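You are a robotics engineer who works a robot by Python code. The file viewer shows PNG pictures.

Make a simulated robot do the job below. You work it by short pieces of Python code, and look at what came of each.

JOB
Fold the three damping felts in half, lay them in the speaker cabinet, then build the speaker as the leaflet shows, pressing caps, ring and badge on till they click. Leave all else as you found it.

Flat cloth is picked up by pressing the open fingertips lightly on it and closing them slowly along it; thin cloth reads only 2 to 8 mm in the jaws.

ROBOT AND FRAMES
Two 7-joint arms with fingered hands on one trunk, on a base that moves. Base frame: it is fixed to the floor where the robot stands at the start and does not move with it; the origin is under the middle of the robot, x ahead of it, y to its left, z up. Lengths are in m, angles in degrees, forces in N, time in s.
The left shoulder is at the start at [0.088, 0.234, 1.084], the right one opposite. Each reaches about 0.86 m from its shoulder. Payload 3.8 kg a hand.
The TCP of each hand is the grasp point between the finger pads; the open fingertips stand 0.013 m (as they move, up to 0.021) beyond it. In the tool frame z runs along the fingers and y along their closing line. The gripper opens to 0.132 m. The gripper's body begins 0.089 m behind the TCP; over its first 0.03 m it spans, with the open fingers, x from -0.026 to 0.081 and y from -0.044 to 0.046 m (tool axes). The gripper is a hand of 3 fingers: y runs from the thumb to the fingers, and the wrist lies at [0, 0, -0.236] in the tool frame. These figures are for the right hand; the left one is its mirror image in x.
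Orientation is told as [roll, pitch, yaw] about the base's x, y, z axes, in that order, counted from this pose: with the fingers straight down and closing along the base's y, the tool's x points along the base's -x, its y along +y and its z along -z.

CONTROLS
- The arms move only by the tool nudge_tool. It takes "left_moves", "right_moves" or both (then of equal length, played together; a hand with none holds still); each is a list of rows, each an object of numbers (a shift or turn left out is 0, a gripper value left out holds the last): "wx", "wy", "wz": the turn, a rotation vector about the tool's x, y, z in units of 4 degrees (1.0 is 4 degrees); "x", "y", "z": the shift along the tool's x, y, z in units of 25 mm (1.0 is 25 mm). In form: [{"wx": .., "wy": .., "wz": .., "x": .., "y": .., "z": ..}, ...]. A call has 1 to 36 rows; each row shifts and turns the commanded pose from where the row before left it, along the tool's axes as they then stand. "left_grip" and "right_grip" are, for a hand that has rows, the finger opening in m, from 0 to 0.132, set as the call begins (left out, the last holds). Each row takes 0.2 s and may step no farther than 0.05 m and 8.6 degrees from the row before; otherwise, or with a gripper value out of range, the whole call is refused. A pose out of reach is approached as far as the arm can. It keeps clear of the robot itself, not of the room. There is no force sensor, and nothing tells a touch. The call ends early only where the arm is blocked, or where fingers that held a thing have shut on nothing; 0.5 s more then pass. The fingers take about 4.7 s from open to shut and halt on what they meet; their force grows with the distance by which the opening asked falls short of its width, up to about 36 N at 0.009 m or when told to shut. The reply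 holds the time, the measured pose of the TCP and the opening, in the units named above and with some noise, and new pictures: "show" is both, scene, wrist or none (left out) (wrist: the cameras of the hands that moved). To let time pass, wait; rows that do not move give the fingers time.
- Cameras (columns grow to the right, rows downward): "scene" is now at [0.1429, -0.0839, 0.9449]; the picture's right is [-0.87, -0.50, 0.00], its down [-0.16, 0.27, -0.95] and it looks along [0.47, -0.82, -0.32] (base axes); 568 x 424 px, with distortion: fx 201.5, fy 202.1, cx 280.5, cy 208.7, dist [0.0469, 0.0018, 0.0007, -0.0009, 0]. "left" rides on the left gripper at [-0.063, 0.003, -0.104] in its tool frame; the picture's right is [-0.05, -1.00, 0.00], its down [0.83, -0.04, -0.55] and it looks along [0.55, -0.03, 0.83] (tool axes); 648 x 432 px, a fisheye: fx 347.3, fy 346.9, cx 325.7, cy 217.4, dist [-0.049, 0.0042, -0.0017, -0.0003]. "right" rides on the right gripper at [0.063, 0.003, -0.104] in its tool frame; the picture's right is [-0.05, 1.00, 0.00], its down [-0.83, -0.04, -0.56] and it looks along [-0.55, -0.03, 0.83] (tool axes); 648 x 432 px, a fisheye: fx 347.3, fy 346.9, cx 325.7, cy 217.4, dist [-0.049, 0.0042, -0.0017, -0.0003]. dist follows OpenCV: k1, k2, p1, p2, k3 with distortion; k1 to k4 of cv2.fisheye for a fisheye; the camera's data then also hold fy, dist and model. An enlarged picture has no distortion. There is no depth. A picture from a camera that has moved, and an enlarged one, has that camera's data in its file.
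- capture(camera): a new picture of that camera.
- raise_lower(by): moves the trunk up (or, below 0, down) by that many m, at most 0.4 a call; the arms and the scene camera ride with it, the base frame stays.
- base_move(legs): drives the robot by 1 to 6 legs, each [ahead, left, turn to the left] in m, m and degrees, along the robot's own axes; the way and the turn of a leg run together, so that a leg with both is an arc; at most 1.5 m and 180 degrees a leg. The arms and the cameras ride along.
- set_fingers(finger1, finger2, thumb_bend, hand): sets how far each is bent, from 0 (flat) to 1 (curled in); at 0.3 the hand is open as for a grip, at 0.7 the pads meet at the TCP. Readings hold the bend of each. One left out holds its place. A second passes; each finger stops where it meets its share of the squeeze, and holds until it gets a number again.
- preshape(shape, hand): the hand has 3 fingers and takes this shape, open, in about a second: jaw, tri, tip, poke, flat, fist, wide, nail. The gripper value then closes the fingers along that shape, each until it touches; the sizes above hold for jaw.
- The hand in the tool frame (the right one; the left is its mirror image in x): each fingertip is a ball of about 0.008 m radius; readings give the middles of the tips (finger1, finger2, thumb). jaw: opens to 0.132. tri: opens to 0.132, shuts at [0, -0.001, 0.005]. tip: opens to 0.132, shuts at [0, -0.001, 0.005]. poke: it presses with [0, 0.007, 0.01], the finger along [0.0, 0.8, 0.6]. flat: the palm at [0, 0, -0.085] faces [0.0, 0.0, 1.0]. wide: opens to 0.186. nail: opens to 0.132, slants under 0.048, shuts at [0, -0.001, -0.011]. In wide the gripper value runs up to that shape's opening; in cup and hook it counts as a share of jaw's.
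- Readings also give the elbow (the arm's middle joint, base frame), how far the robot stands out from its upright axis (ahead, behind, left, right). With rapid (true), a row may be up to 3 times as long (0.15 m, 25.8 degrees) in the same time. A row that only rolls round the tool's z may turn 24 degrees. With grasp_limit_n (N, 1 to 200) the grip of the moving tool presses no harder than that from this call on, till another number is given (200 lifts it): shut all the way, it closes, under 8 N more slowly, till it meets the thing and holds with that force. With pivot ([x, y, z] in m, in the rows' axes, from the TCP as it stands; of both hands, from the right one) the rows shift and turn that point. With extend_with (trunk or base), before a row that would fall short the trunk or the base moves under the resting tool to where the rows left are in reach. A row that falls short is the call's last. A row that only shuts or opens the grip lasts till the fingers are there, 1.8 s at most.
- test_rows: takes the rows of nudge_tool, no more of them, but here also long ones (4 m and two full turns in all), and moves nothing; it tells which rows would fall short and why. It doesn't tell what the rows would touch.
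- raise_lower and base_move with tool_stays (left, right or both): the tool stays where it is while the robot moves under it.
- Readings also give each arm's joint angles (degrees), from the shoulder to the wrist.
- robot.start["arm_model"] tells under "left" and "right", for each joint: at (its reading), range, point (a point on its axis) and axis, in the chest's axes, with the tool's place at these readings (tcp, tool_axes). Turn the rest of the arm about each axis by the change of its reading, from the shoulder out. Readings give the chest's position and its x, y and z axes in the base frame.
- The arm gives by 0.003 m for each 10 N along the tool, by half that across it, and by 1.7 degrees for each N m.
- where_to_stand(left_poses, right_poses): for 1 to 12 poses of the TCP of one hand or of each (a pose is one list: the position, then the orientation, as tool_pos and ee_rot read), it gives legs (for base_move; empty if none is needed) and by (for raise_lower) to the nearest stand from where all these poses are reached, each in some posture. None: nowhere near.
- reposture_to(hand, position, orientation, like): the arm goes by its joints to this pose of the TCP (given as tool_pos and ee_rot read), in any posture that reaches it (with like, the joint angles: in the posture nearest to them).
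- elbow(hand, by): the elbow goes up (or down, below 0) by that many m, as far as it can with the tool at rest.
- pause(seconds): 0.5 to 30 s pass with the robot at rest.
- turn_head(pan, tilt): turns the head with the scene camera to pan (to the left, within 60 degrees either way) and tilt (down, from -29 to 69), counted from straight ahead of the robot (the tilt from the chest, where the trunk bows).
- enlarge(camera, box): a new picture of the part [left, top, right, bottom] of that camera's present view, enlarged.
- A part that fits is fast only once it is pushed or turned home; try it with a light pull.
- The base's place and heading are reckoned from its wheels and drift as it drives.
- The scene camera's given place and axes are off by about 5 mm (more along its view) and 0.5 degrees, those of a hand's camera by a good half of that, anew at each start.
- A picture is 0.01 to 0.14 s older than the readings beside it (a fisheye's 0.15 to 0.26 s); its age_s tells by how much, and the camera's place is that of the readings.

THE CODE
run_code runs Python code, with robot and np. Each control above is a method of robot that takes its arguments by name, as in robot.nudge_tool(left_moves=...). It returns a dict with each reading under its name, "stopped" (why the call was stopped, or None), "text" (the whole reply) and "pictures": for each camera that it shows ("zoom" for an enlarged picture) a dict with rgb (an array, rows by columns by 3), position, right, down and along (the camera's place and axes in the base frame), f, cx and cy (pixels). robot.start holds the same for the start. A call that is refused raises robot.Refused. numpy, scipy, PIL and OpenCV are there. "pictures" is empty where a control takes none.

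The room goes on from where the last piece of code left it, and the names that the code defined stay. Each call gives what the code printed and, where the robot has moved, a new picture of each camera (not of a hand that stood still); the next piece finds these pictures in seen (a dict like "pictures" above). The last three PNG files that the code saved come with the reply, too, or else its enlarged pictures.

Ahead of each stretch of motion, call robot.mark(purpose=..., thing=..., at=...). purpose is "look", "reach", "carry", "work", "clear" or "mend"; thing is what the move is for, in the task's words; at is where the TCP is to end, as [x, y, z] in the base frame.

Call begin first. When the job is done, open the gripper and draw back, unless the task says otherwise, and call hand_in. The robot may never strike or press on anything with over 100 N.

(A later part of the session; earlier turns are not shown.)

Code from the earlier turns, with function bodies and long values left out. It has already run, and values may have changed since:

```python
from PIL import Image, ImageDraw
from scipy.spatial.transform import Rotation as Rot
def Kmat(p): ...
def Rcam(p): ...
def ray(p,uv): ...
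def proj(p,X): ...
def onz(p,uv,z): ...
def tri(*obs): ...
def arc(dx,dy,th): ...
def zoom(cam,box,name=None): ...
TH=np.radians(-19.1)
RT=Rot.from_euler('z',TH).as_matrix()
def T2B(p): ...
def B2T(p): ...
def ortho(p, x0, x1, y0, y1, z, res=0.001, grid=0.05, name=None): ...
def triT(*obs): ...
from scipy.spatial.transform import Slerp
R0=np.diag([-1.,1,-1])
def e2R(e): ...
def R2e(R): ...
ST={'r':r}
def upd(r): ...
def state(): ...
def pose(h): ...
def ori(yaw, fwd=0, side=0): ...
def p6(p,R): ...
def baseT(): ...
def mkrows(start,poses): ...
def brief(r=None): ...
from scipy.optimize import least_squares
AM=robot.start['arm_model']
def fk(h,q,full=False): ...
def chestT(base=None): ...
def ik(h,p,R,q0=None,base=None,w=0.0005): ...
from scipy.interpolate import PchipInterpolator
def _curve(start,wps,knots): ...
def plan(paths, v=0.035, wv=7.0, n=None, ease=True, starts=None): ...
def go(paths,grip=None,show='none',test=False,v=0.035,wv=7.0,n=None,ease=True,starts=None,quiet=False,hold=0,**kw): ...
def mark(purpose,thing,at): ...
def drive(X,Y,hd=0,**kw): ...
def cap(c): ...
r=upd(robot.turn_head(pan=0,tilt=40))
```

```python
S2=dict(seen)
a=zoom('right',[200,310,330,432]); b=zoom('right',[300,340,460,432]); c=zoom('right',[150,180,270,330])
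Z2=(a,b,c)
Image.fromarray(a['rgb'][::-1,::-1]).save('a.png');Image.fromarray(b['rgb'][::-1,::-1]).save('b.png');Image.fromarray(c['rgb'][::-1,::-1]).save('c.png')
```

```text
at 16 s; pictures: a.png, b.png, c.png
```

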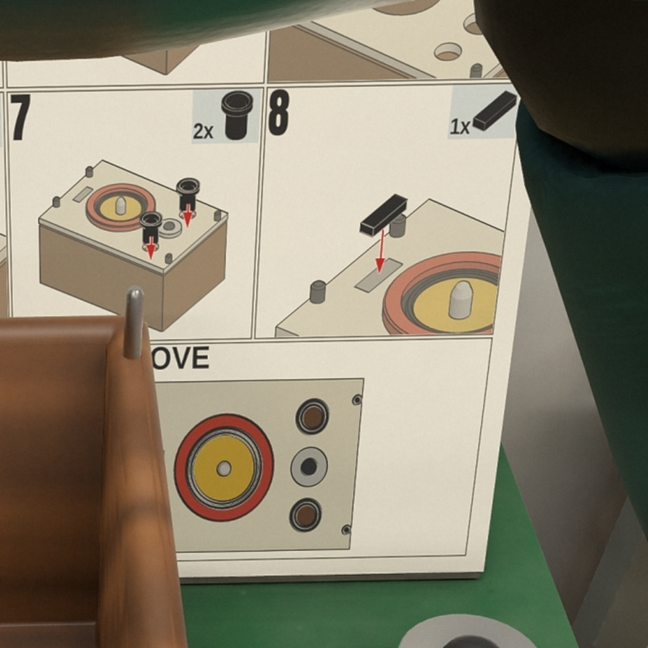

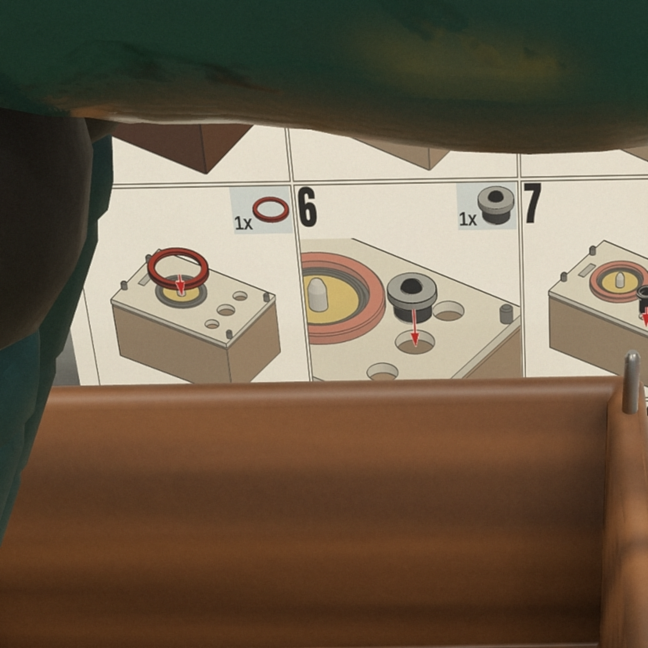

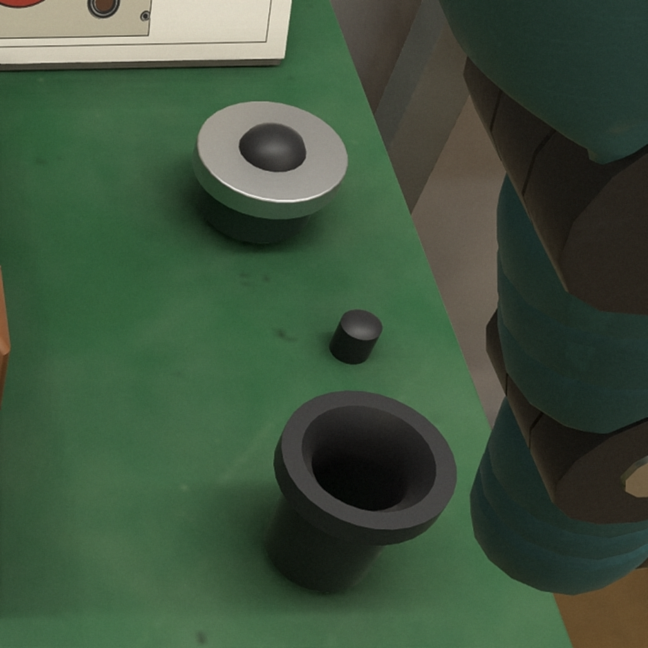

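```python
sc,le,ri=S2['scene'],S2['left'],S2['right']
def onT(p,uv,z): return B2T(onz(p,uv,z))
print(triT((sc,(170.5,328)),(le,(195.5,216.5))))
print(triT((sc,(390.5,333)),(le,(385,230)),(ri,(598,64))))
print(triT((sc,(336,181)),(ri,(581,246))))
for uv in [(170.5,328),(390.5,333),(230,181),(336,181)]: print(onT(sc,uv,0.779))
t=go({'left':[([0.18,-0.72,0.87],ori(90))],'right':[([0.12,-1.02,1.0],ori(50))]},test=True)
t=go({'left':[([0.19,-0.74,0.95],ori(60)),([0.18,-0.72,0.79],ori(90))],'right':[([0.12,-0.95,0.98],ori(60)),([0.18,-0.845,0.79],ori(90))]},test=True)
```

```text
(array([ 0.0158, -0.6484,  0.7743]), [0.0001, 0.0001])
(array([ 0.0129, -0.9044,  0.7799]), [0.0034, 0.0023, 0.0046])
(array([ 0.2852, -0.8913,  0.823 ]), [0.0108, 0.0108])
[ 0.0141 -0.6506  0.779 ]
[ 0.01  -0.906  0.779]
[ 0.3342 -0.6557  0.779 ]
[ 0.3355 -0.9116  0.779 ]
15 rows: every row is in reach
left fingertips at the last pose, as now bent (base frame): [[0.257, -1.133, 0.865], [0.249, -1.156, 0.865], [0.393, -1.194, 0.866]]
right fingertips at the last pose, as now bent (base frame): [[0.119, -1.376, 0.995], [0.14, -1.363, 0.995], [0.206, -1.497, 0.996]]
18 rows: every row is in reach
left fingertips at the last pose, as now bent (base frame): [[0.256, -1.134, 0.785], [0.249, -1.156, 0.785], [0.393, -1.194, 0.786]]
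right fingertips at the last pose, as now bent (base frame): [[0.207, -1.274, 0.785], [0.215, -1.252, 0.785], [0.352, -1.312, 0.786]]
at 16 s; pictures: scene
```

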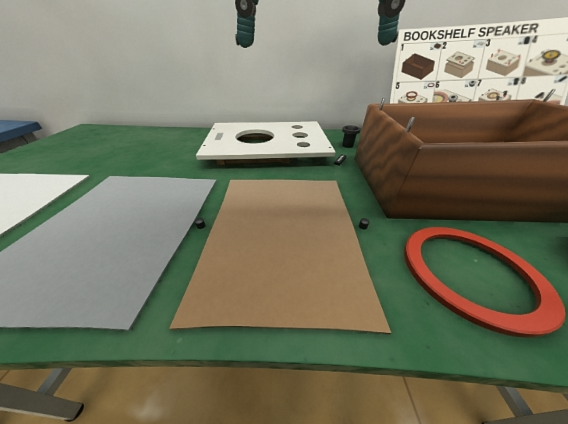

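```python
mark('reach','brown damping felt',[0.174,-0.718,0.785])
r=go({'left':[([0.19,-0.73,0.97],ori(60)),([0.174,-0.718,0.87],ori(90))],'right':[([0.11,-0.95,0.99],ori(60)),([0.174,-0.844,0.87],ori(90))]},grip=0.07)
```

```text
t 20.6 stopped None base [-0.281  -0.7778] 0.0
  left [ 0.1733 -0.7179  0.8698] [ 0.1 -0.2 90.2] w 0.0699 tips [[-0.0112, 0.0432, 0.005], [0.0117, 0.0436, 0.0053], [-0.0006, -0.0436, 0.0042]] q [88.0, 39.7, -81.6, 94.6, -94.4, 79.0, 73.3]
  right [ 0.1748 -0.8438  0.8713] [ 0.2 -0.2 90.1] w 0.0699 tips [[0.0115, 0.0432, 0.005], [-0.0118, 0.0437, 0.0055], [-0.0002, -0.0442, 0.0042]] q [77.7, 37.6, -67.0, 94.7, -102.9, 89.9, 71.1]
at 21 s; pictures: scene, right, left
```

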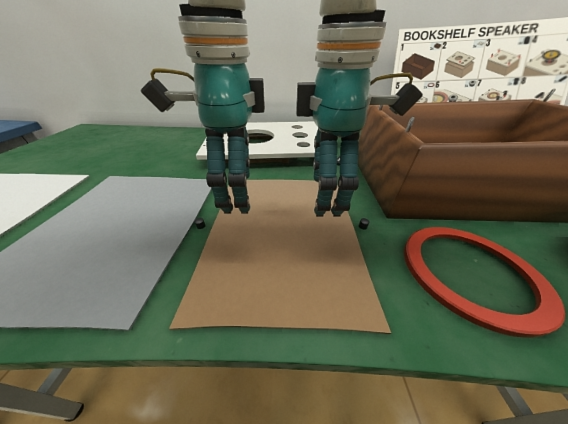

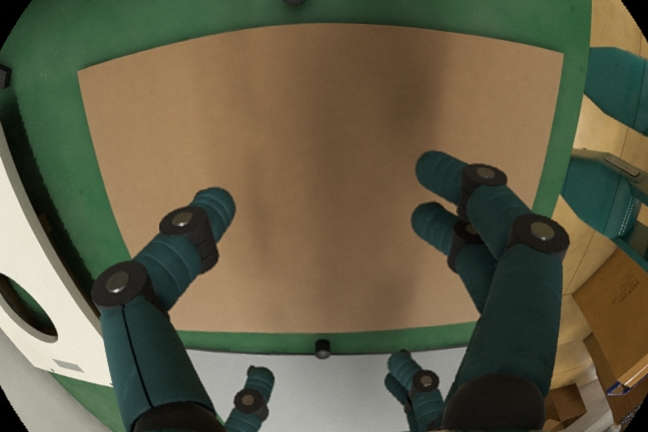

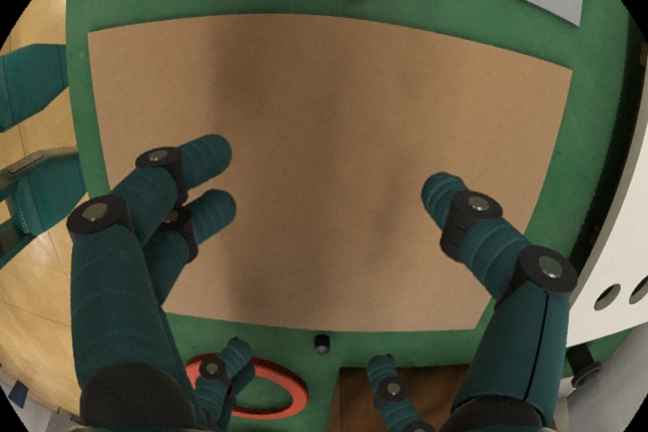

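```python
S3=dict(seen);sc,le,ri=seen['scene'],seen['left'],seen['right']
print(triT((ri,(78,71)),(le,(474,329))),triT((ri,(78,71)),(sc,(336,181))))
print(triT((ri,(563,53)),(sc,(390.5,333))),triT((le,(88,32)),(sc,(170.5,328))))
for z in (0.775,0.779):
    print(z,[onT(ri,uv,z) for uv in [(78,71),(563,53)]],[onT(le,uv,z) for uv in [(573,70),(88,32),(474,329)]])
a=ortho(ri,-0.03,0.38,-0.98,-0.58,0.778,res=0.0008,grid=0.05);b=ortho(le,-0.03,0.38,-0.98,-0.58,0.778,res=0.0008,grid=0.05)
def side(ims,name):
    ims=[i if isinstance(i,Image.Image) else Image.fromarray(i) for i in ims]
    W=sum(i.width for i in ims);H=max(i.height for i in ims);o=Image.new('RGB',(W,H));x=0
    for i in ims:o.paste(i,(x,0));x+=i.width
    o.save(name)
side([b,a],'a.png')
```

```text
(array([ 0.3306, -0.9046,  0.7844]), [0.0028, 0.0028]) (array([ 0.3308, -0.9071,  0.7848]), [0.0035, 0.0035])
(array([ 0.0115, -0.9021,  0.7785]), [0.0042, 0.0042]) (array([ 0.0142, -0.6494,  0.7783]), [0.0009, 0.0009])
0.775 [array([ 0.3423, -0.9044,  0.775 ]), array([ 0.0113, -0.8983,  0.775 ])] [array([ 0.3395, -0.6554,  0.775 ]), array([ 0.011 , -0.6485,  0.775 ]), array([ 0.3347, -0.9144,  0.775 ])]
0.779 [array([ 0.3389, -0.9045,  0.779 ]), array([ 0.0145, -0.8985,  0.779 ])] [array([ 0.3361, -0.6554,  0.779 ]), array([ 0.0142, -0.6486,  0.779 ]), array([ 0.3314, -0.9092,  0.779 ])]
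at 21 s; pictures: a.png
```

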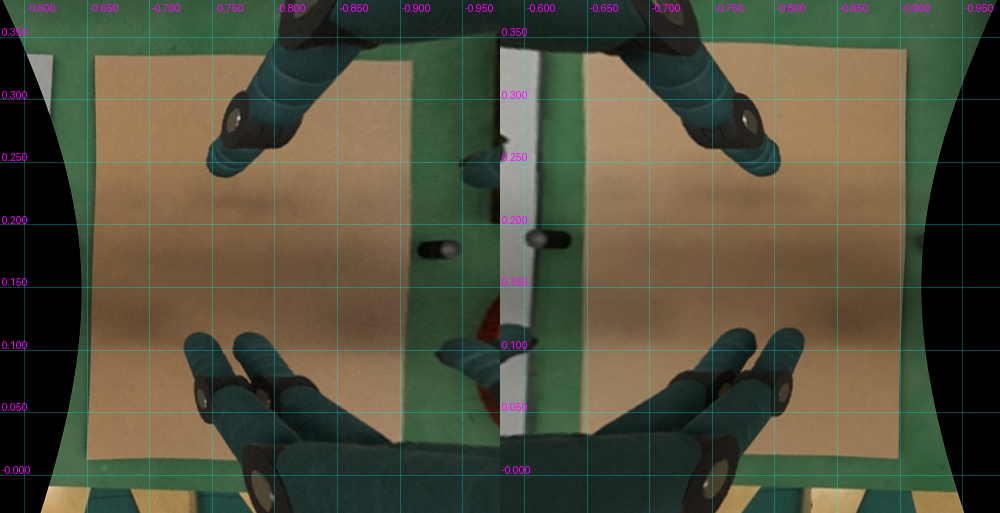

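```python
r=go({'left':[([0.174,-0.716,0.791],ori(89))],'right':[([0.177,-0.838,0.791],ori(89))]},v=0.02)
print(r['left_bend'],r['right_bend'])
a=zoom('scene',[170,150,390,290],'a.png')
```

```text
t 22.3 stopped None base [-0.2811 -0.7778] 0.0
  left [ 0.1747 -0.7174  0.7946] [-0.1  0.4 88.7] w 0.0699 tips [[-0.0112, 0.0432, 0.005], [0.0117, 0.0436, 0.0053], [-0.0006, -0.0436, 0.0042]] q [81.4, 35.7, -85.0, 88.6, -100.4, 72.6, 69.6]
  right [ 0.1771 -0.8393  0.7974] [ 0.1  0.  89. ] w 0.0693 tips [[0.0115, 0.0432, 0.005], [-0.0118, 0.0437, 0.0055], [-0.0002, -0.0442, 0.0042]] q [72.4, 33.2, -71.2, 87.7, -109.0, 83.5, 69.4]
[0.49, 0.49, 0.49] [0.49, 0.49, 0.49]
at 22 s; pictures: scene, right, left, a.png
```

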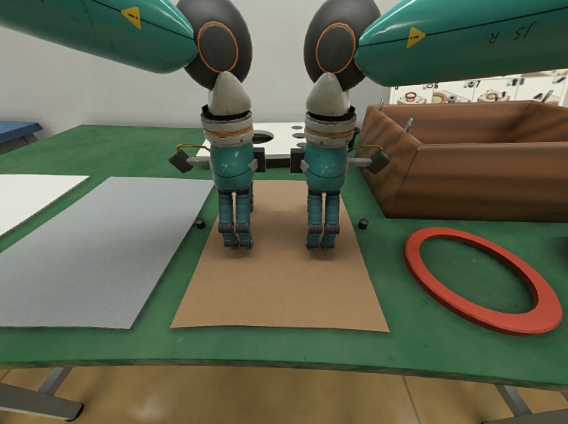

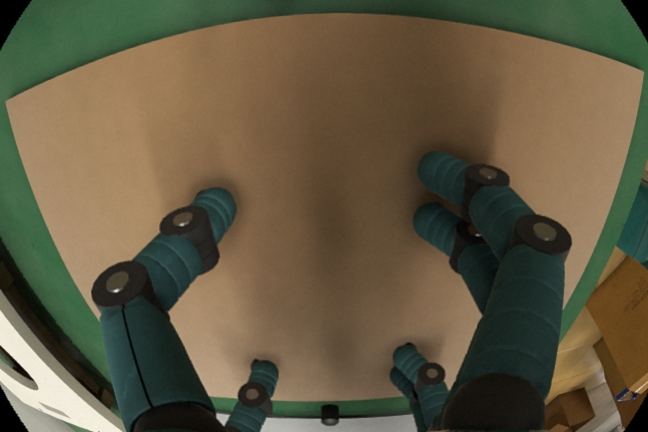

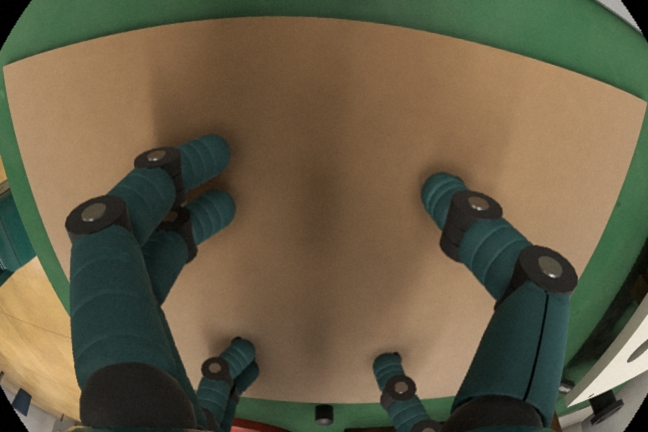

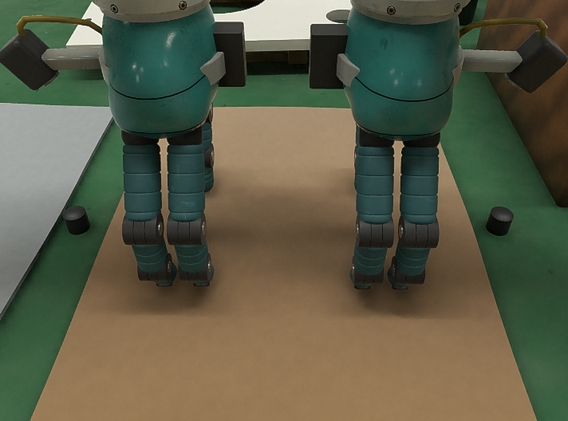

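```python
mark('work','brown damping felt',[0.174,-0.716,0.794])
r=upd(robot.nudge_tool(left_moves=[dict(z=-0.001/0.025),dict(z=0)],right_moves=[dict(z=-0.0035/0.025),dict(z=0)],left_grip=0.045,right_grip=0.045));brief()
a=zoom('scene',[170,150,390,290],'a.png')
```

```text
t 23.2 stopped None base [-0.281  -0.7777] 0.0
  left [ 0.1748 -0.7166  0.7924] [ 0.   0.4 88.6] w 0.0291 tips [[-0.0117, 0.0149, 0.0], [0.0127, 0.0137, 0.0001], [0.0003, -0.0057, -0.0057]] q [81.6, 35.9, -85.0, 89.1, -100.6, 72.7, 70.0]
  right [ 0.1757 -0.8373  0.7935] [ 0.2 -0.1 89. ] w 0.0297 tips [[0.0123, 0.0139, 0.0008], [-0.0111, 0.0147, -0.0001], [0.0, -0.0058, -0.0062]] q [72.5, 33.2, -71.3, 88.3, -109.3, 83.4, 69.9]
at 23 s; pictures: scene, right, left, a.png
```

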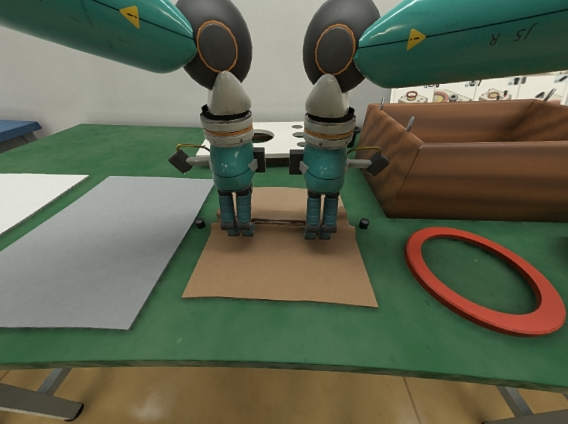

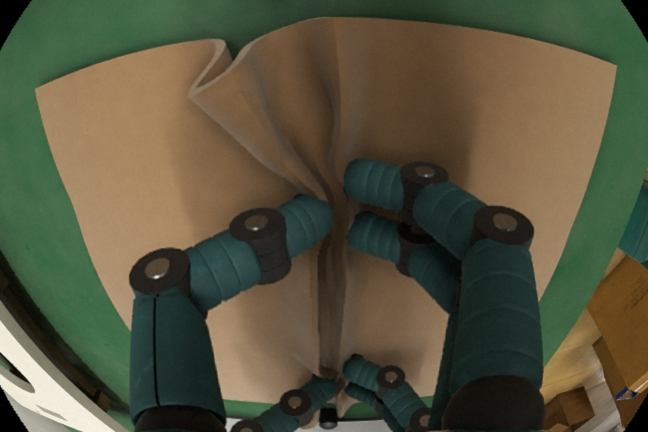

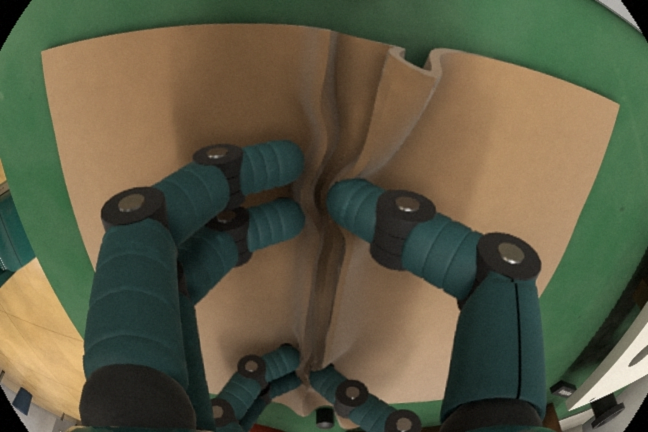

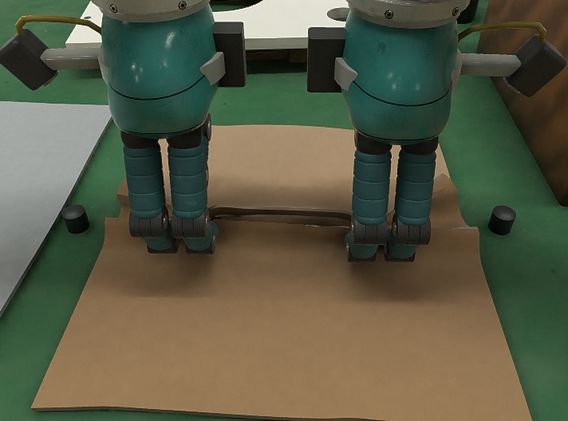

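```python
r=upd(robot.nudge_tool(left_moves=[dict(z=0)],right_moves=[dict(z=0)],left_grip=0.0,right_grip=0.0,show='both'));brief()
le,ri=r['pictures']['left'],r['pictures']['right']
a=ortho(ri,-0.03,0.38,-0.98,-0.58,0.781,res=0.0008,grid=0.05);b=ortho(le,-0.03,0.38,-0.98,-0.58,0.781,res=0.0008,grid=0.05)
side([b,a],'a.png')
print(r['left_bend'],r['right_bend'])
```

```text
t 24.1 stopped None base [-0.2811 -0.7778] 0.0
  left [ 0.1748 -0.7173  0.795 ] [-0.5  0.4 88.6] w 0.0144 tips [[-0.0115, 0.0094, 0.0021], [0.0122, 0.0092, 0.0029], [0.0003, -0.0056, -0.0009]] q [81.6, 36.0, -85.1, 89.3, -100.8, 72.5, 70.2]
  right [ 0.175  -0.8372  0.7971] [-0.1 -0.2 89. ] w 0.0165 tips [[0.0122, 0.0122, 0.0028], [-0.0118, 0.0133, 0.0038], [-0.0004, -0.0054, -0.0012]] q [72.5, 33.3, -71.2, 88.6, -109.4, 83.4, 70.2]
[0.7, 0.7, 0.68] [0.68, 0.68, 0.67]
at 24 s; pictures: scene, right, left, a.png
```

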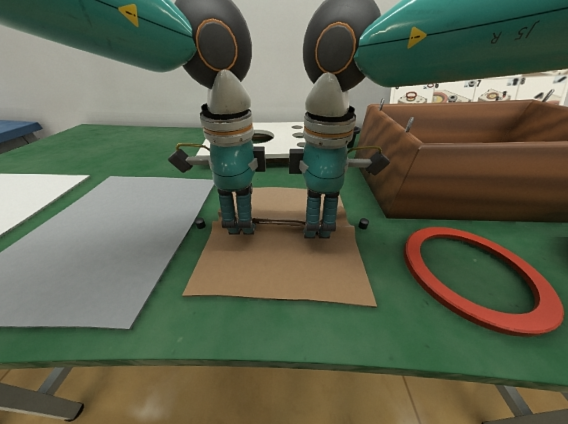

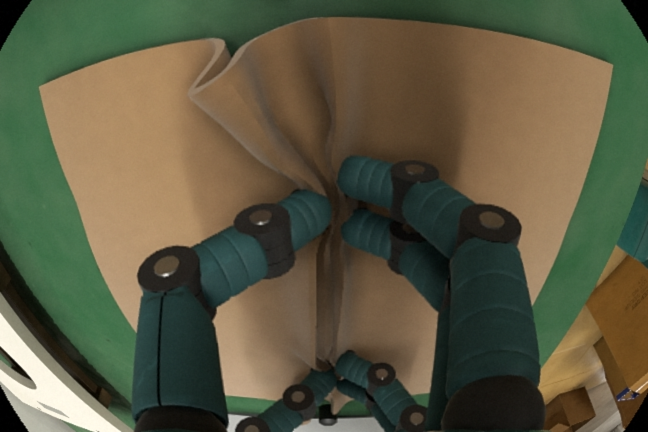

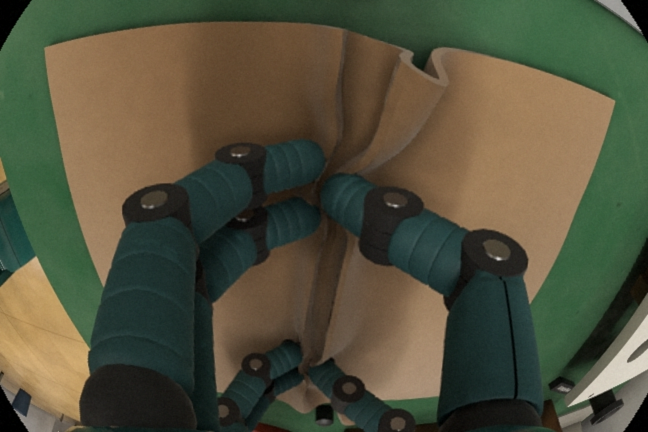

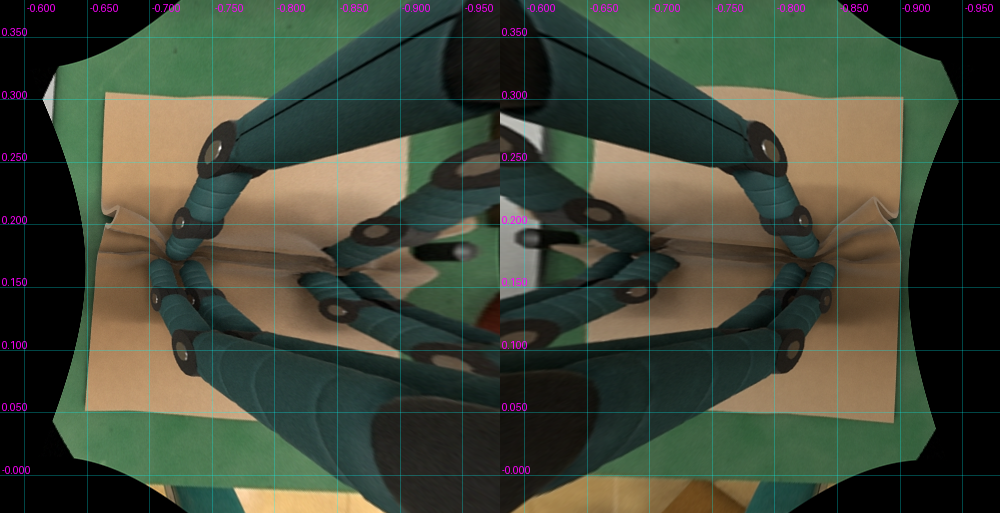

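```python
mark('work','brown damping felt',[0.22,-0.717,1.10])
r=go({'left':[([0.176,-0.717,0.96],ori(89.5)),([0.22,-0.717,1.10],ori(90,10))],'right':[([0.176,-0.838,0.96],ori(89.5)),([0.22,-0.838,1.10],ori(90,10))]},v=0.025)
```

```text
STOPPED stopped in row 5 (left hand): the held thing left the tool; the commanded pose is now the measured one
t 25.5 stopped stopped in row 5 (left hand): the held thing left the tool; the commanded pose is now the measured one base [-0.2811 -0.7778] 0.0
  left [ 0.1761 -0.7169  0.8975] [ 0.  -0.1 89.1] w 0.0 tips [[-0.0115, -0.0021, 0.0018], [0.012, 0.0029, 0.005], [-0.0002, 0.001, 0.0012]] q [90.5, 41.1, -80.3, 95.3, -91.7, 80.8, 71.8]
  right [ 0.1765 -0.8384  0.8972] [-0.1  0.2 89. ] w 0.0132 tips [[0.0119, 0.0112, 0.0042], [-0.0118, 0.012, 0.0041], [-0.0004, -0.0054, -0.0012]] q [80.1, 37.4, -65.6, 94.9, -101.2, 92.6, 73.1]
at 26 s; pictures: scene, right, left
```

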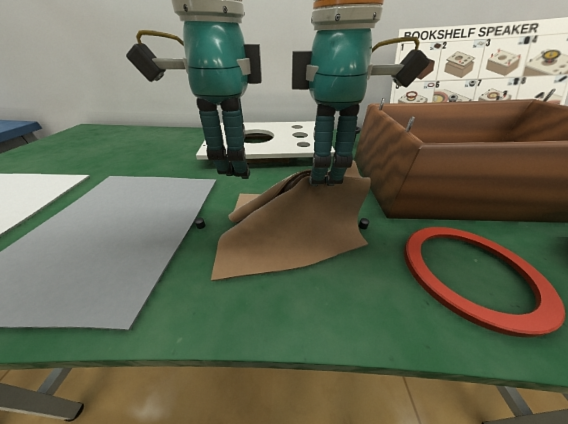

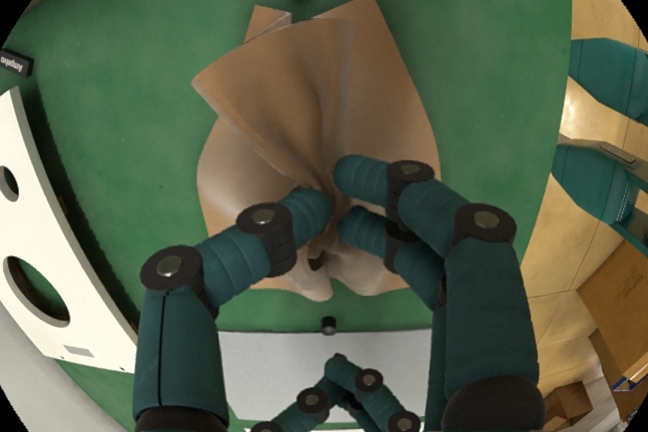

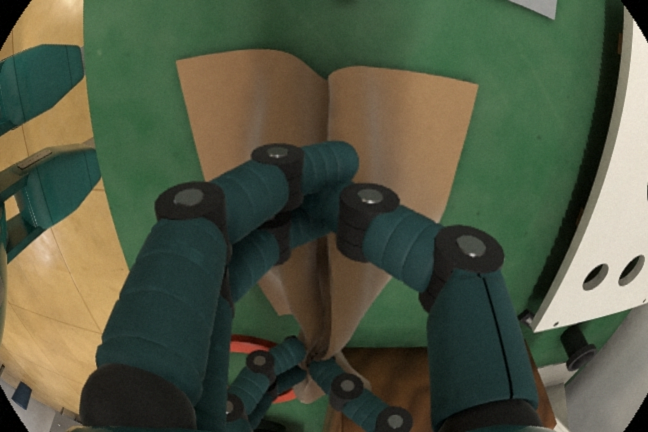

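```python
S4=dict(seen)
a=zoom('scene',[190,140,390,290]); b=zoom('right',[180,0,460,320]); c=zoom('left',[160,30,490,420])
```

```text
at 26 s; pictures: 043_zoom.png, 044_zoom.png, 045_zoom.png
```

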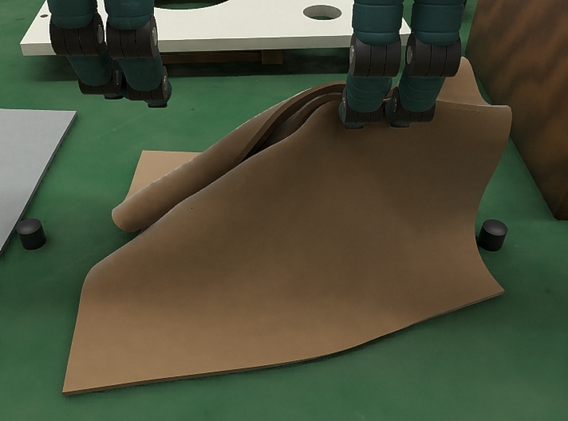

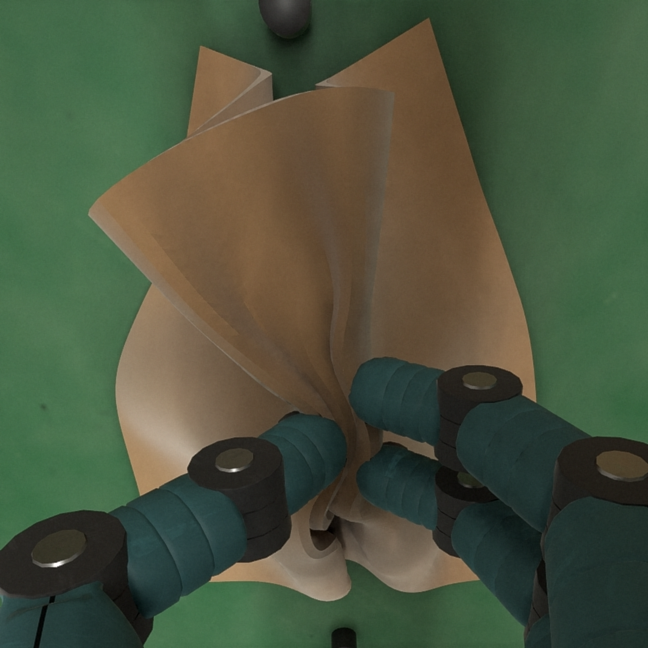

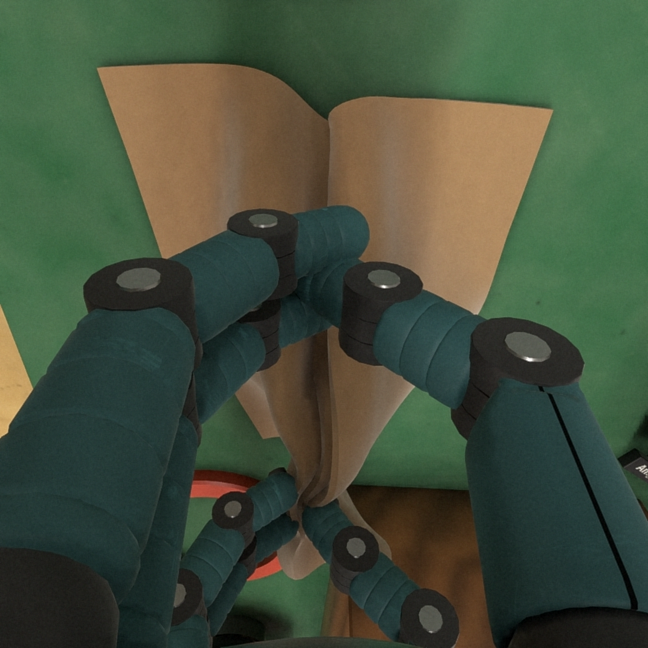

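```python
mark('mend','brown damping felt',[0.176,-0.838,0.80])
pl,Rl=pose('left')
r=go({'left':[([0.11,-0.70,0.89],ori(90))],'right':[([0.176,-0.838,0.799],ori(89))]},v=0.015,grip={'left':0.045})
```

```text
t 28.5 stopped None base [-0.2811 -0.7778] 0.0
  left [ 0.1101 -0.6997  0.8898] [ 0.   0.  90.1] w 0.0447 tips [[-0.0118, 0.0309, 0.0055], [0.0121, 0.0307, 0.0059], [0.0, -0.0331, 0.0042]] q [88.0, 46.9, -81.0, 111.8, -94.9, 80.0, 83.4]
  right [ 0.176  -0.8374  0.8042] [ 0.   0.1 89. ] w 0.0129 tips [[0.0119, 0.0112, 0.0042], [-0.0118, 0.012, 0.0041], [-0.0001, -0.0075, -0.0002]] q [73.1, 33.4, -70.9, 88.8, -108.8, 84.3, 70.3]
at 29 s; pictures: scene, right, left
```

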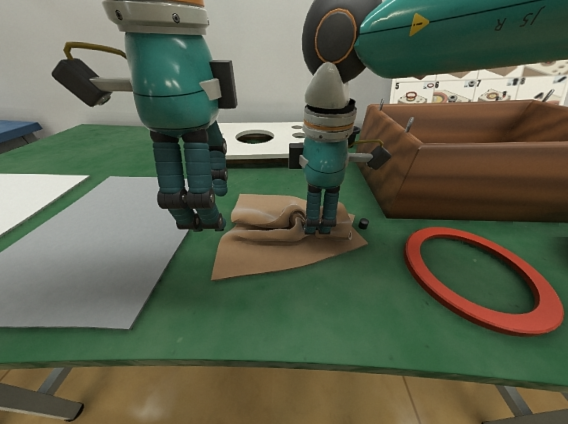

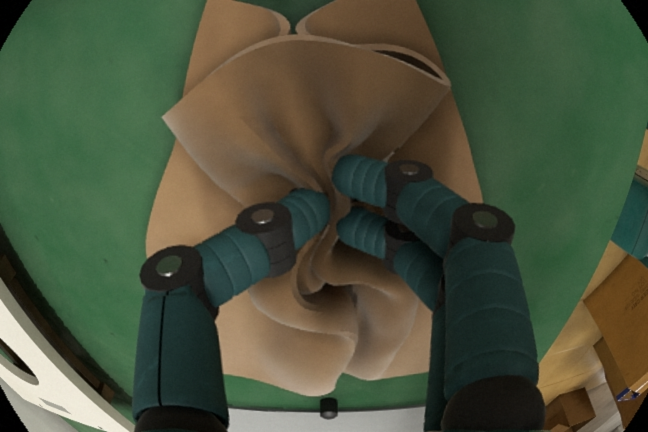

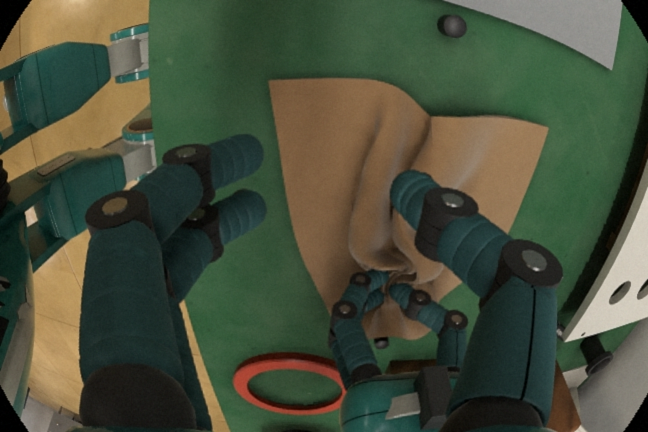

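```python
p,R=pose('right')
r=upd(robot.nudge_tool(right_moves=[dict(z=-0.2),dict(z=0),dict(z=0),dict(z=-0.2)],right_grip=0.045))
r=go({'right':[([0.17,-0.84,0.86],ori(88)),([0.135,-0.86,0.885],ori(75))]},v=0.025)
le,ri=cap('left'),cap('right')
a=ortho(ri,-0.03,0.38,-0.98,-0.58,0.781,res=0.0008,grid=0.05);b=ortho(le,-0.03,0.38,-0.98,-0.58,0.781,res=0.0008,grid=0.05)
side([b,a],'a.png')
```

```text
STOPPED stopped in row 5 (right hand): the held thing left the tool; the commanded pose is now the measured one
t 31.3 stopped stopped in row 5 (right hand): the held thing left the tool; the commanded pose is now the measured one base [-0.2811 -0.7778] 0.0
  left [ 0.11   -0.6998  0.89  ] [ 0.   0.  90.1] w 0.0447 tips [[-0.0118, 0.0309, 0.0055], [0.0121, 0.0307, 0.0059], [0.0, -0.0331, 0.0042]] q [88.1, 47.0, -80.9, 112.1, -95.0, 80.0, 83.6]
  right [ 0.155  -0.8476  0.8753] [-0.2 -0.2 81. ] w 0.0414 tips [[0.0121, 0.0289, 0.0054], [-0.0119, 0.0292, 0.0047], [0.0002, -0.0301, 0.0042]] q [76.3, 39.3, -66.0, 100.4, -103.8, 91.2, 83.7]
at 31 s; pictures: scene, right, a.png
```

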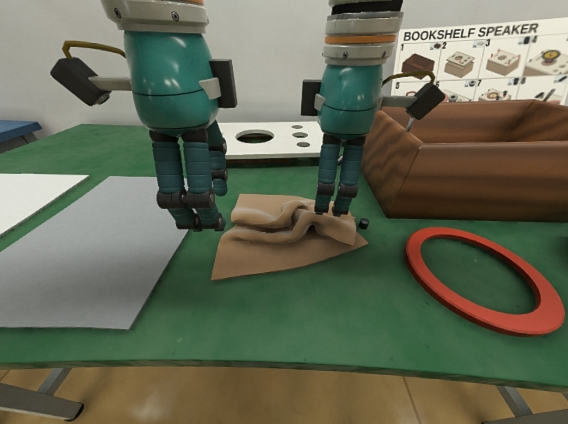

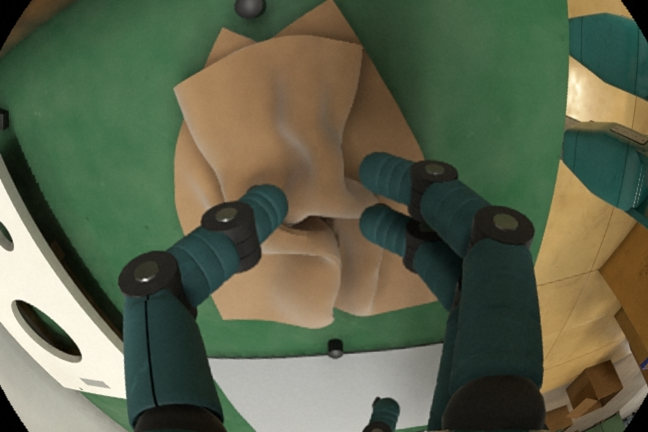

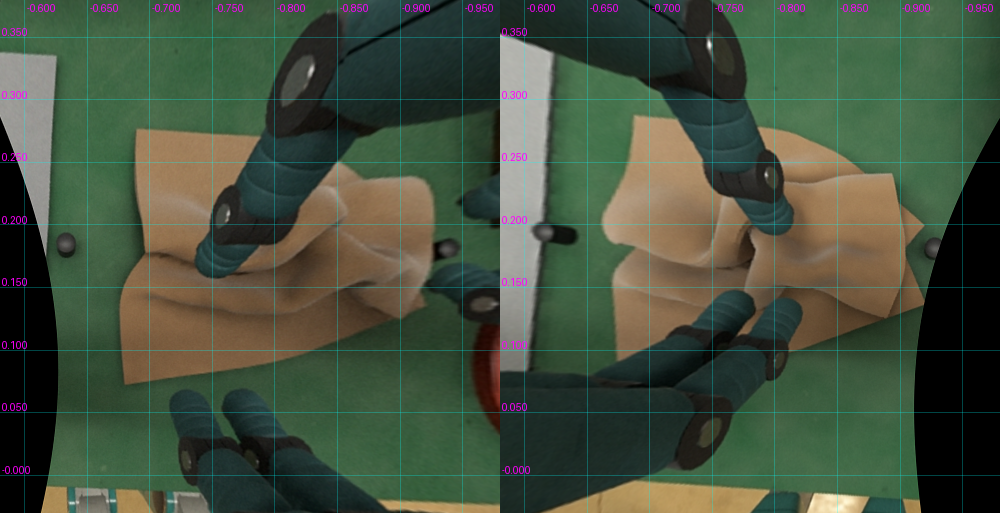

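```python
a=zoom('scene',[270,190,380,272]); b=zoom('right',[260,0,460,200]); Z5=(a,b)
print(b['position'],B2T(b['position']))
```

```text
[ 0.2238 -1.3363  0.9788] [ 0.1414 -0.9101  0.9788]
at 31 s; pictures: 053_zoom.png, 054_zoom.png
```

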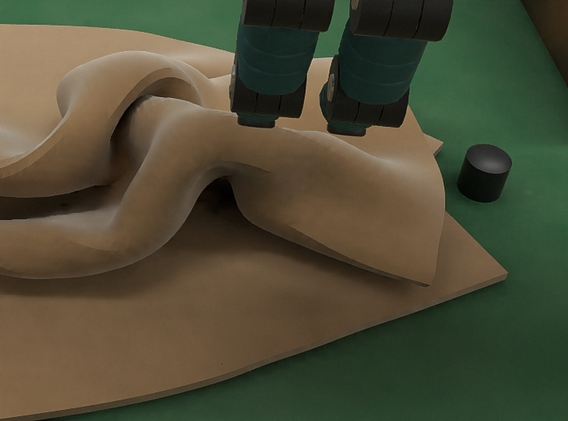

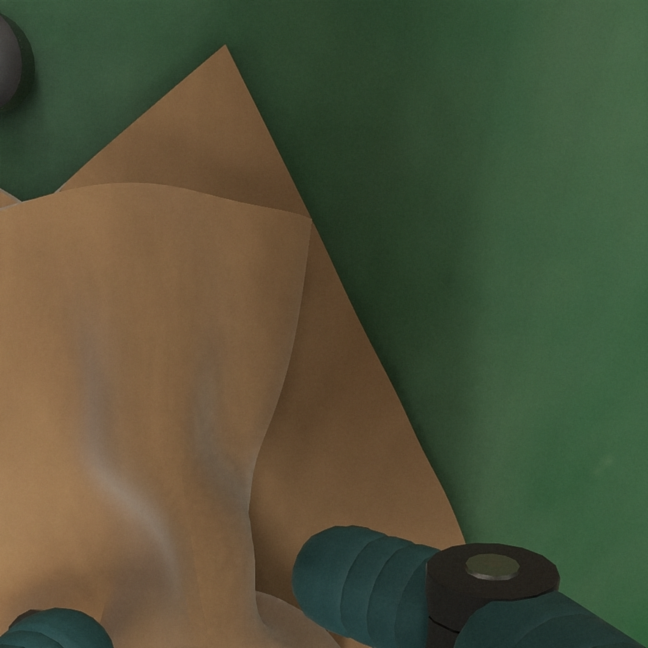

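```python
a,b=Z5
print('tip',triT((a,(430,284)),(b,(311,218))),'corner',triT((a,(507,273)),(b,(226,45))))
for uv in [(311,218),(292,360),(255,470),(250,520),(258,590),(310,612)]: print('over',onT(b,uv,0.80))
for uv in [(226,45),(311,218),(380,360),(440,480),(466,545)]: print('edge',onT(b,uv,0.781))
for uv in [(507,273),(380,325),(240,372),(120,398),(0,418)]: print('edge sc',onT(a,uv,0.781))
for uv in [(250,215),(200,200),(150,250),(60,275)]: print('roll sc',onT(a,uv,0.795))
```

```text
tip (array([ 0.1257, -0.8913,  0.7939]), [0.0016, 0.0016]) corner (array([ 0.1363, -0.9204,  0.7864]), [0.0013, 0.0013])
over [ 0.127  -0.8906  0.8   ]
over [ 0.1343 -0.8667  0.8   ]
over [ 0.1455 -0.8461  0.8   ]
over [ 0.1486 -0.8352  0.8   ]
over [ 0.1499 -0.8178  0.8   ]
over [ 0.1389 -0.8096  0.8   ]
edge [ 0.1368 -0.9196  0.781 ]
edge [ 0.1255 -0.8885  0.781 ]
edge [ 0.1146 -0.8581  0.781 ]
edge [ 0.1033 -0.8278  0.781 ]
edge [ 0.098  -0.8096  0.781 ]
edge sc [ 0.1403 -0.9246  0.781 ]
edge sc [ 0.1193 -0.8787  0.781 ]
edge sc [ 0.102  -0.8333  0.781 ]
edge sc [ 0.0929 -0.7974  0.781 ]
edge sc [ 0.0861 -0.7629  0.781 ]
roll sc [ 0.1524 -0.8415  0.795 ]
roll sc [ 0.159  -0.8259  0.795 ]
roll sc [ 0.1372 -0.8081  0.795 ]
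roll sc [ 0.1269 -0.7799  0.795 ]
at 31 s; pictures: none, as the robot has not moved
```

```python
mark('mend','brown damping felt',[0.093,-0.715,0.793])
r=go({'left':[([0.093,-0.715,0.83],ori(96)),([0.093,-0.715,0.7925],ori(96))],'right':[([0.118,-0.839,0.83],ori(110)),([0.120,-0.839,0.7955],ori(110))]},v=0.015,grip=0.031)
```

```text
t 33.6 stopped None base [-0.2811 -0.7778] 0.0
  left [ 0.0931 -0.7148  0.7939] [ 0.  0. 96.] w 0.0321 tips [[-0.0116, 0.0232, 0.004], [0.0122, 0.0229, 0.0045], [0.0, -0.0257, 0.0041]] q [79.5, 39.7, -86.7, 107.4, -106.8, 74.4, 92.4]
  right [ 0.1207 -0.8381  0.7974] [ -0.3   0.  110.2] w 0.0312 tips [[0.0118, 0.0226, 0.0055], [-0.0114, 0.0235, 0.0057], [-0.0001, -0.0234, 0.0043]] q [71.2, 36.7, -74.0, 101.7, -111.1, 83.7, 59.1]
at 34 s; pictures: scene, right, left
```

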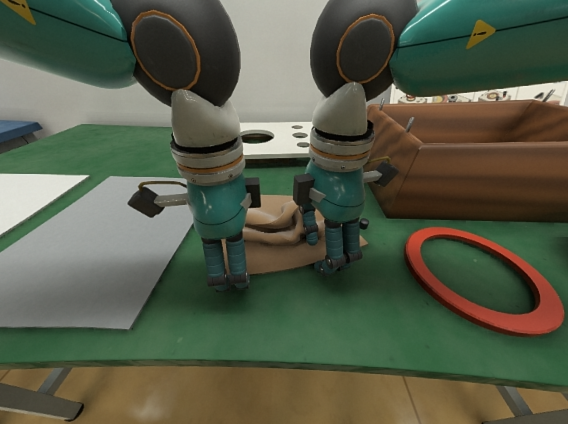

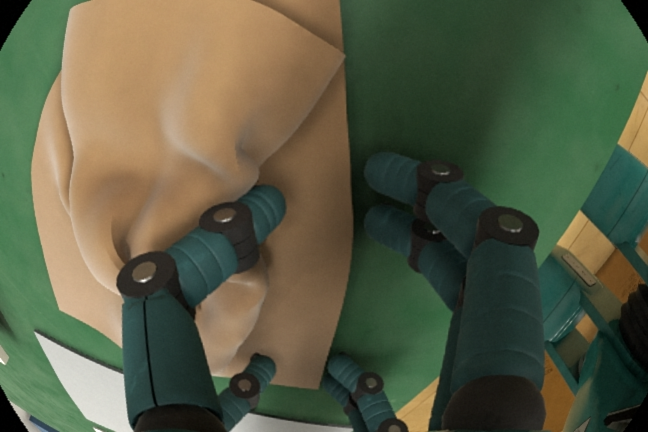

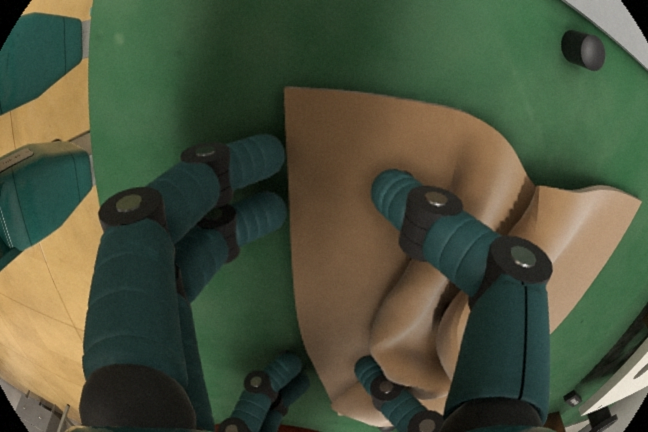

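```python
r=upd(robot.nudge_tool(left_moves=[dict(z=0)],right_moves=[dict(z=0)],left_grip=0.0,right_grip=0.0,grasp_limit_n=7));brief()
a=zoom('left',[230,110,430,280]);b=zoom('right',[230,110,430,280]);side([a['rgb'],b['rgb']],'a.png')
```

```text
t 35.6 stopped None base [-0.281  -0.7778] 0.0
  left [ 0.0944 -0.7149  0.7935] [-0.1  0.  96. ] w 0.006 tips [[-0.0122, -0.0006, 0.0039], [0.0118, 0.0001, 0.0038], [0.0002, -0.0175, 0.0031]] q [79.6, 39.8, -86.7, 107.5, -106.9, 74.4, 92.5]
  right [ 0.1229 -0.8376  0.7972] [ -0.6   0.  110.2] w 0.0063 tips [[0.0118, -0.0003, 0.0034], [-0.0113, -0.0009, 0.0037], [-0.0003, -0.0179, 0.0026]] q [71.3, 36.8, -74.0, 101.8, -111.3, 83.6, 59.1]
at 36 s; pictures: scene, right, left, a.png
```

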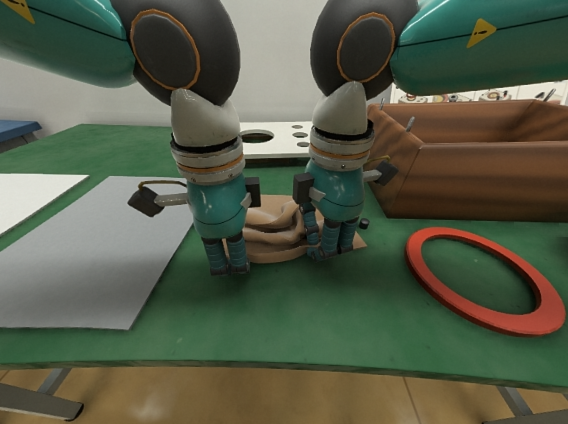

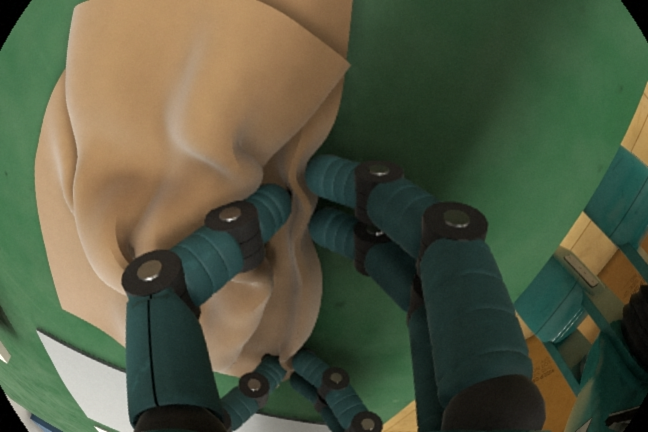

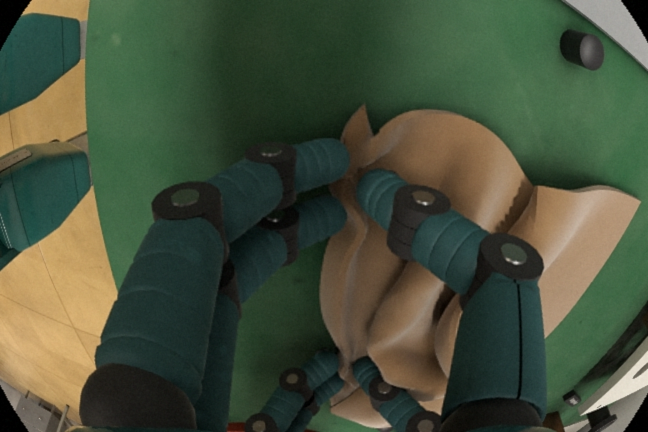

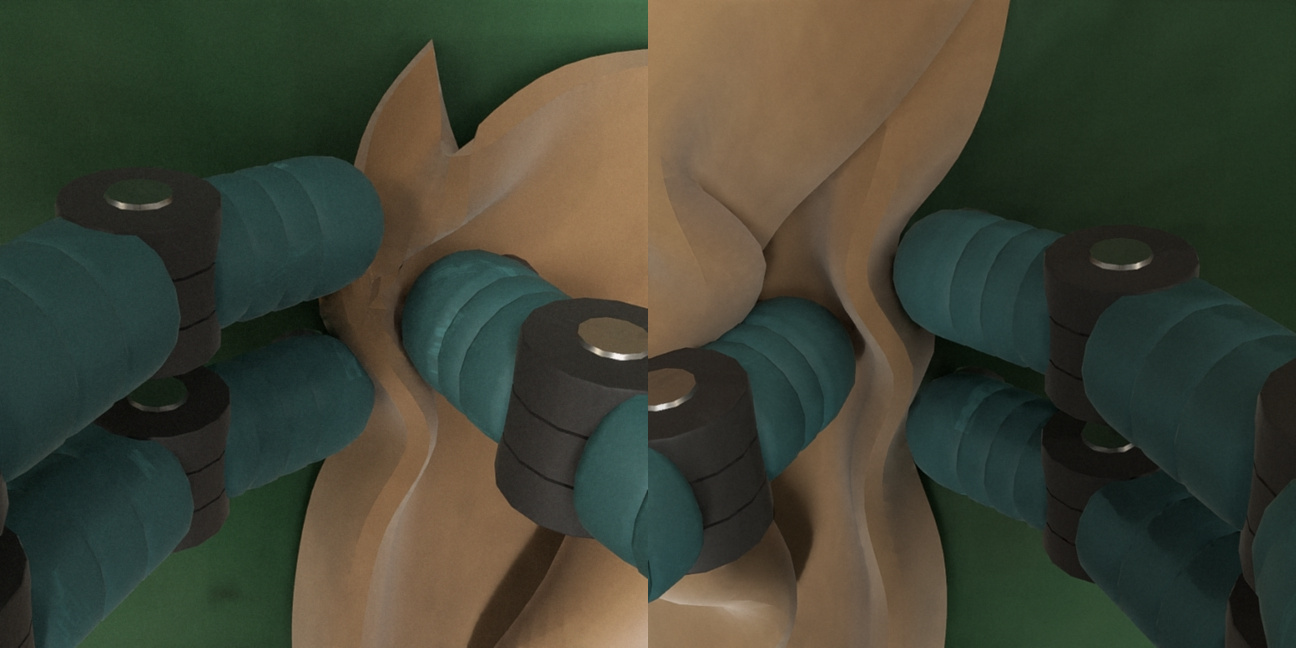

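```python
mark('mend','brown damping felt',[0.22,-0.69,1.12])
P={'left':[([0.105,-0.712,0.86],ori(94)),([0.16,-0.695,1.0],ori(90,5)),([0.24,-0.690,1.125],ori(90,15))],'right':[([0.122,-0.834,0.863],ori(100)),([0.162,-0.818,1.003],ori(90,5)),([0.242,-0.813,1.128],ori(90,15))]}
t=go(P,v=0.02,test=True)
if 'every row' in t['text']: r=go(P,v=0.02)
```

```text
20 rows: every row is in reach
left fingertips at the last pose, as now bent (base frame): [[0.393, -1.15, 1.12], [0.386, -1.172, 1.12], [0.406, -1.166, 1.125]]
right fingertips at the last pose, as now bent (base frame): [[0.349, -1.29, 1.122], [0.357, -1.267, 1.121], [0.368, -1.284, 1.127]]
t 40.1 stopped None base [-0.281  -0.7778] 0.0
  left [ 0.2394 -0.6905  1.1241] [-15.   -0.1  89.9] w 0.0039 tips [[-0.0118, -0.0041, 0.0032], [0.0118, 0.0001, 0.0038], [0.0003, -0.0157, 0.0031]] q [108.2, 49.4, -69.4, 91.3, -87.0, 93.8, 65.6]
  right [ 0.2422 -0.8132  1.1253] [-14.6   0.   89.8] w 0.0036 tips [[0.0114, -0.0008, 0.0038], [-0.0113, -0.0009, 0.0037], [0.0001, -0.0164, 0.0032]] q [104.8, 38.0, -60.3, 84.4, -94.3, 101.3, 68.4]
at 40 s; pictures: scene, right, left
```

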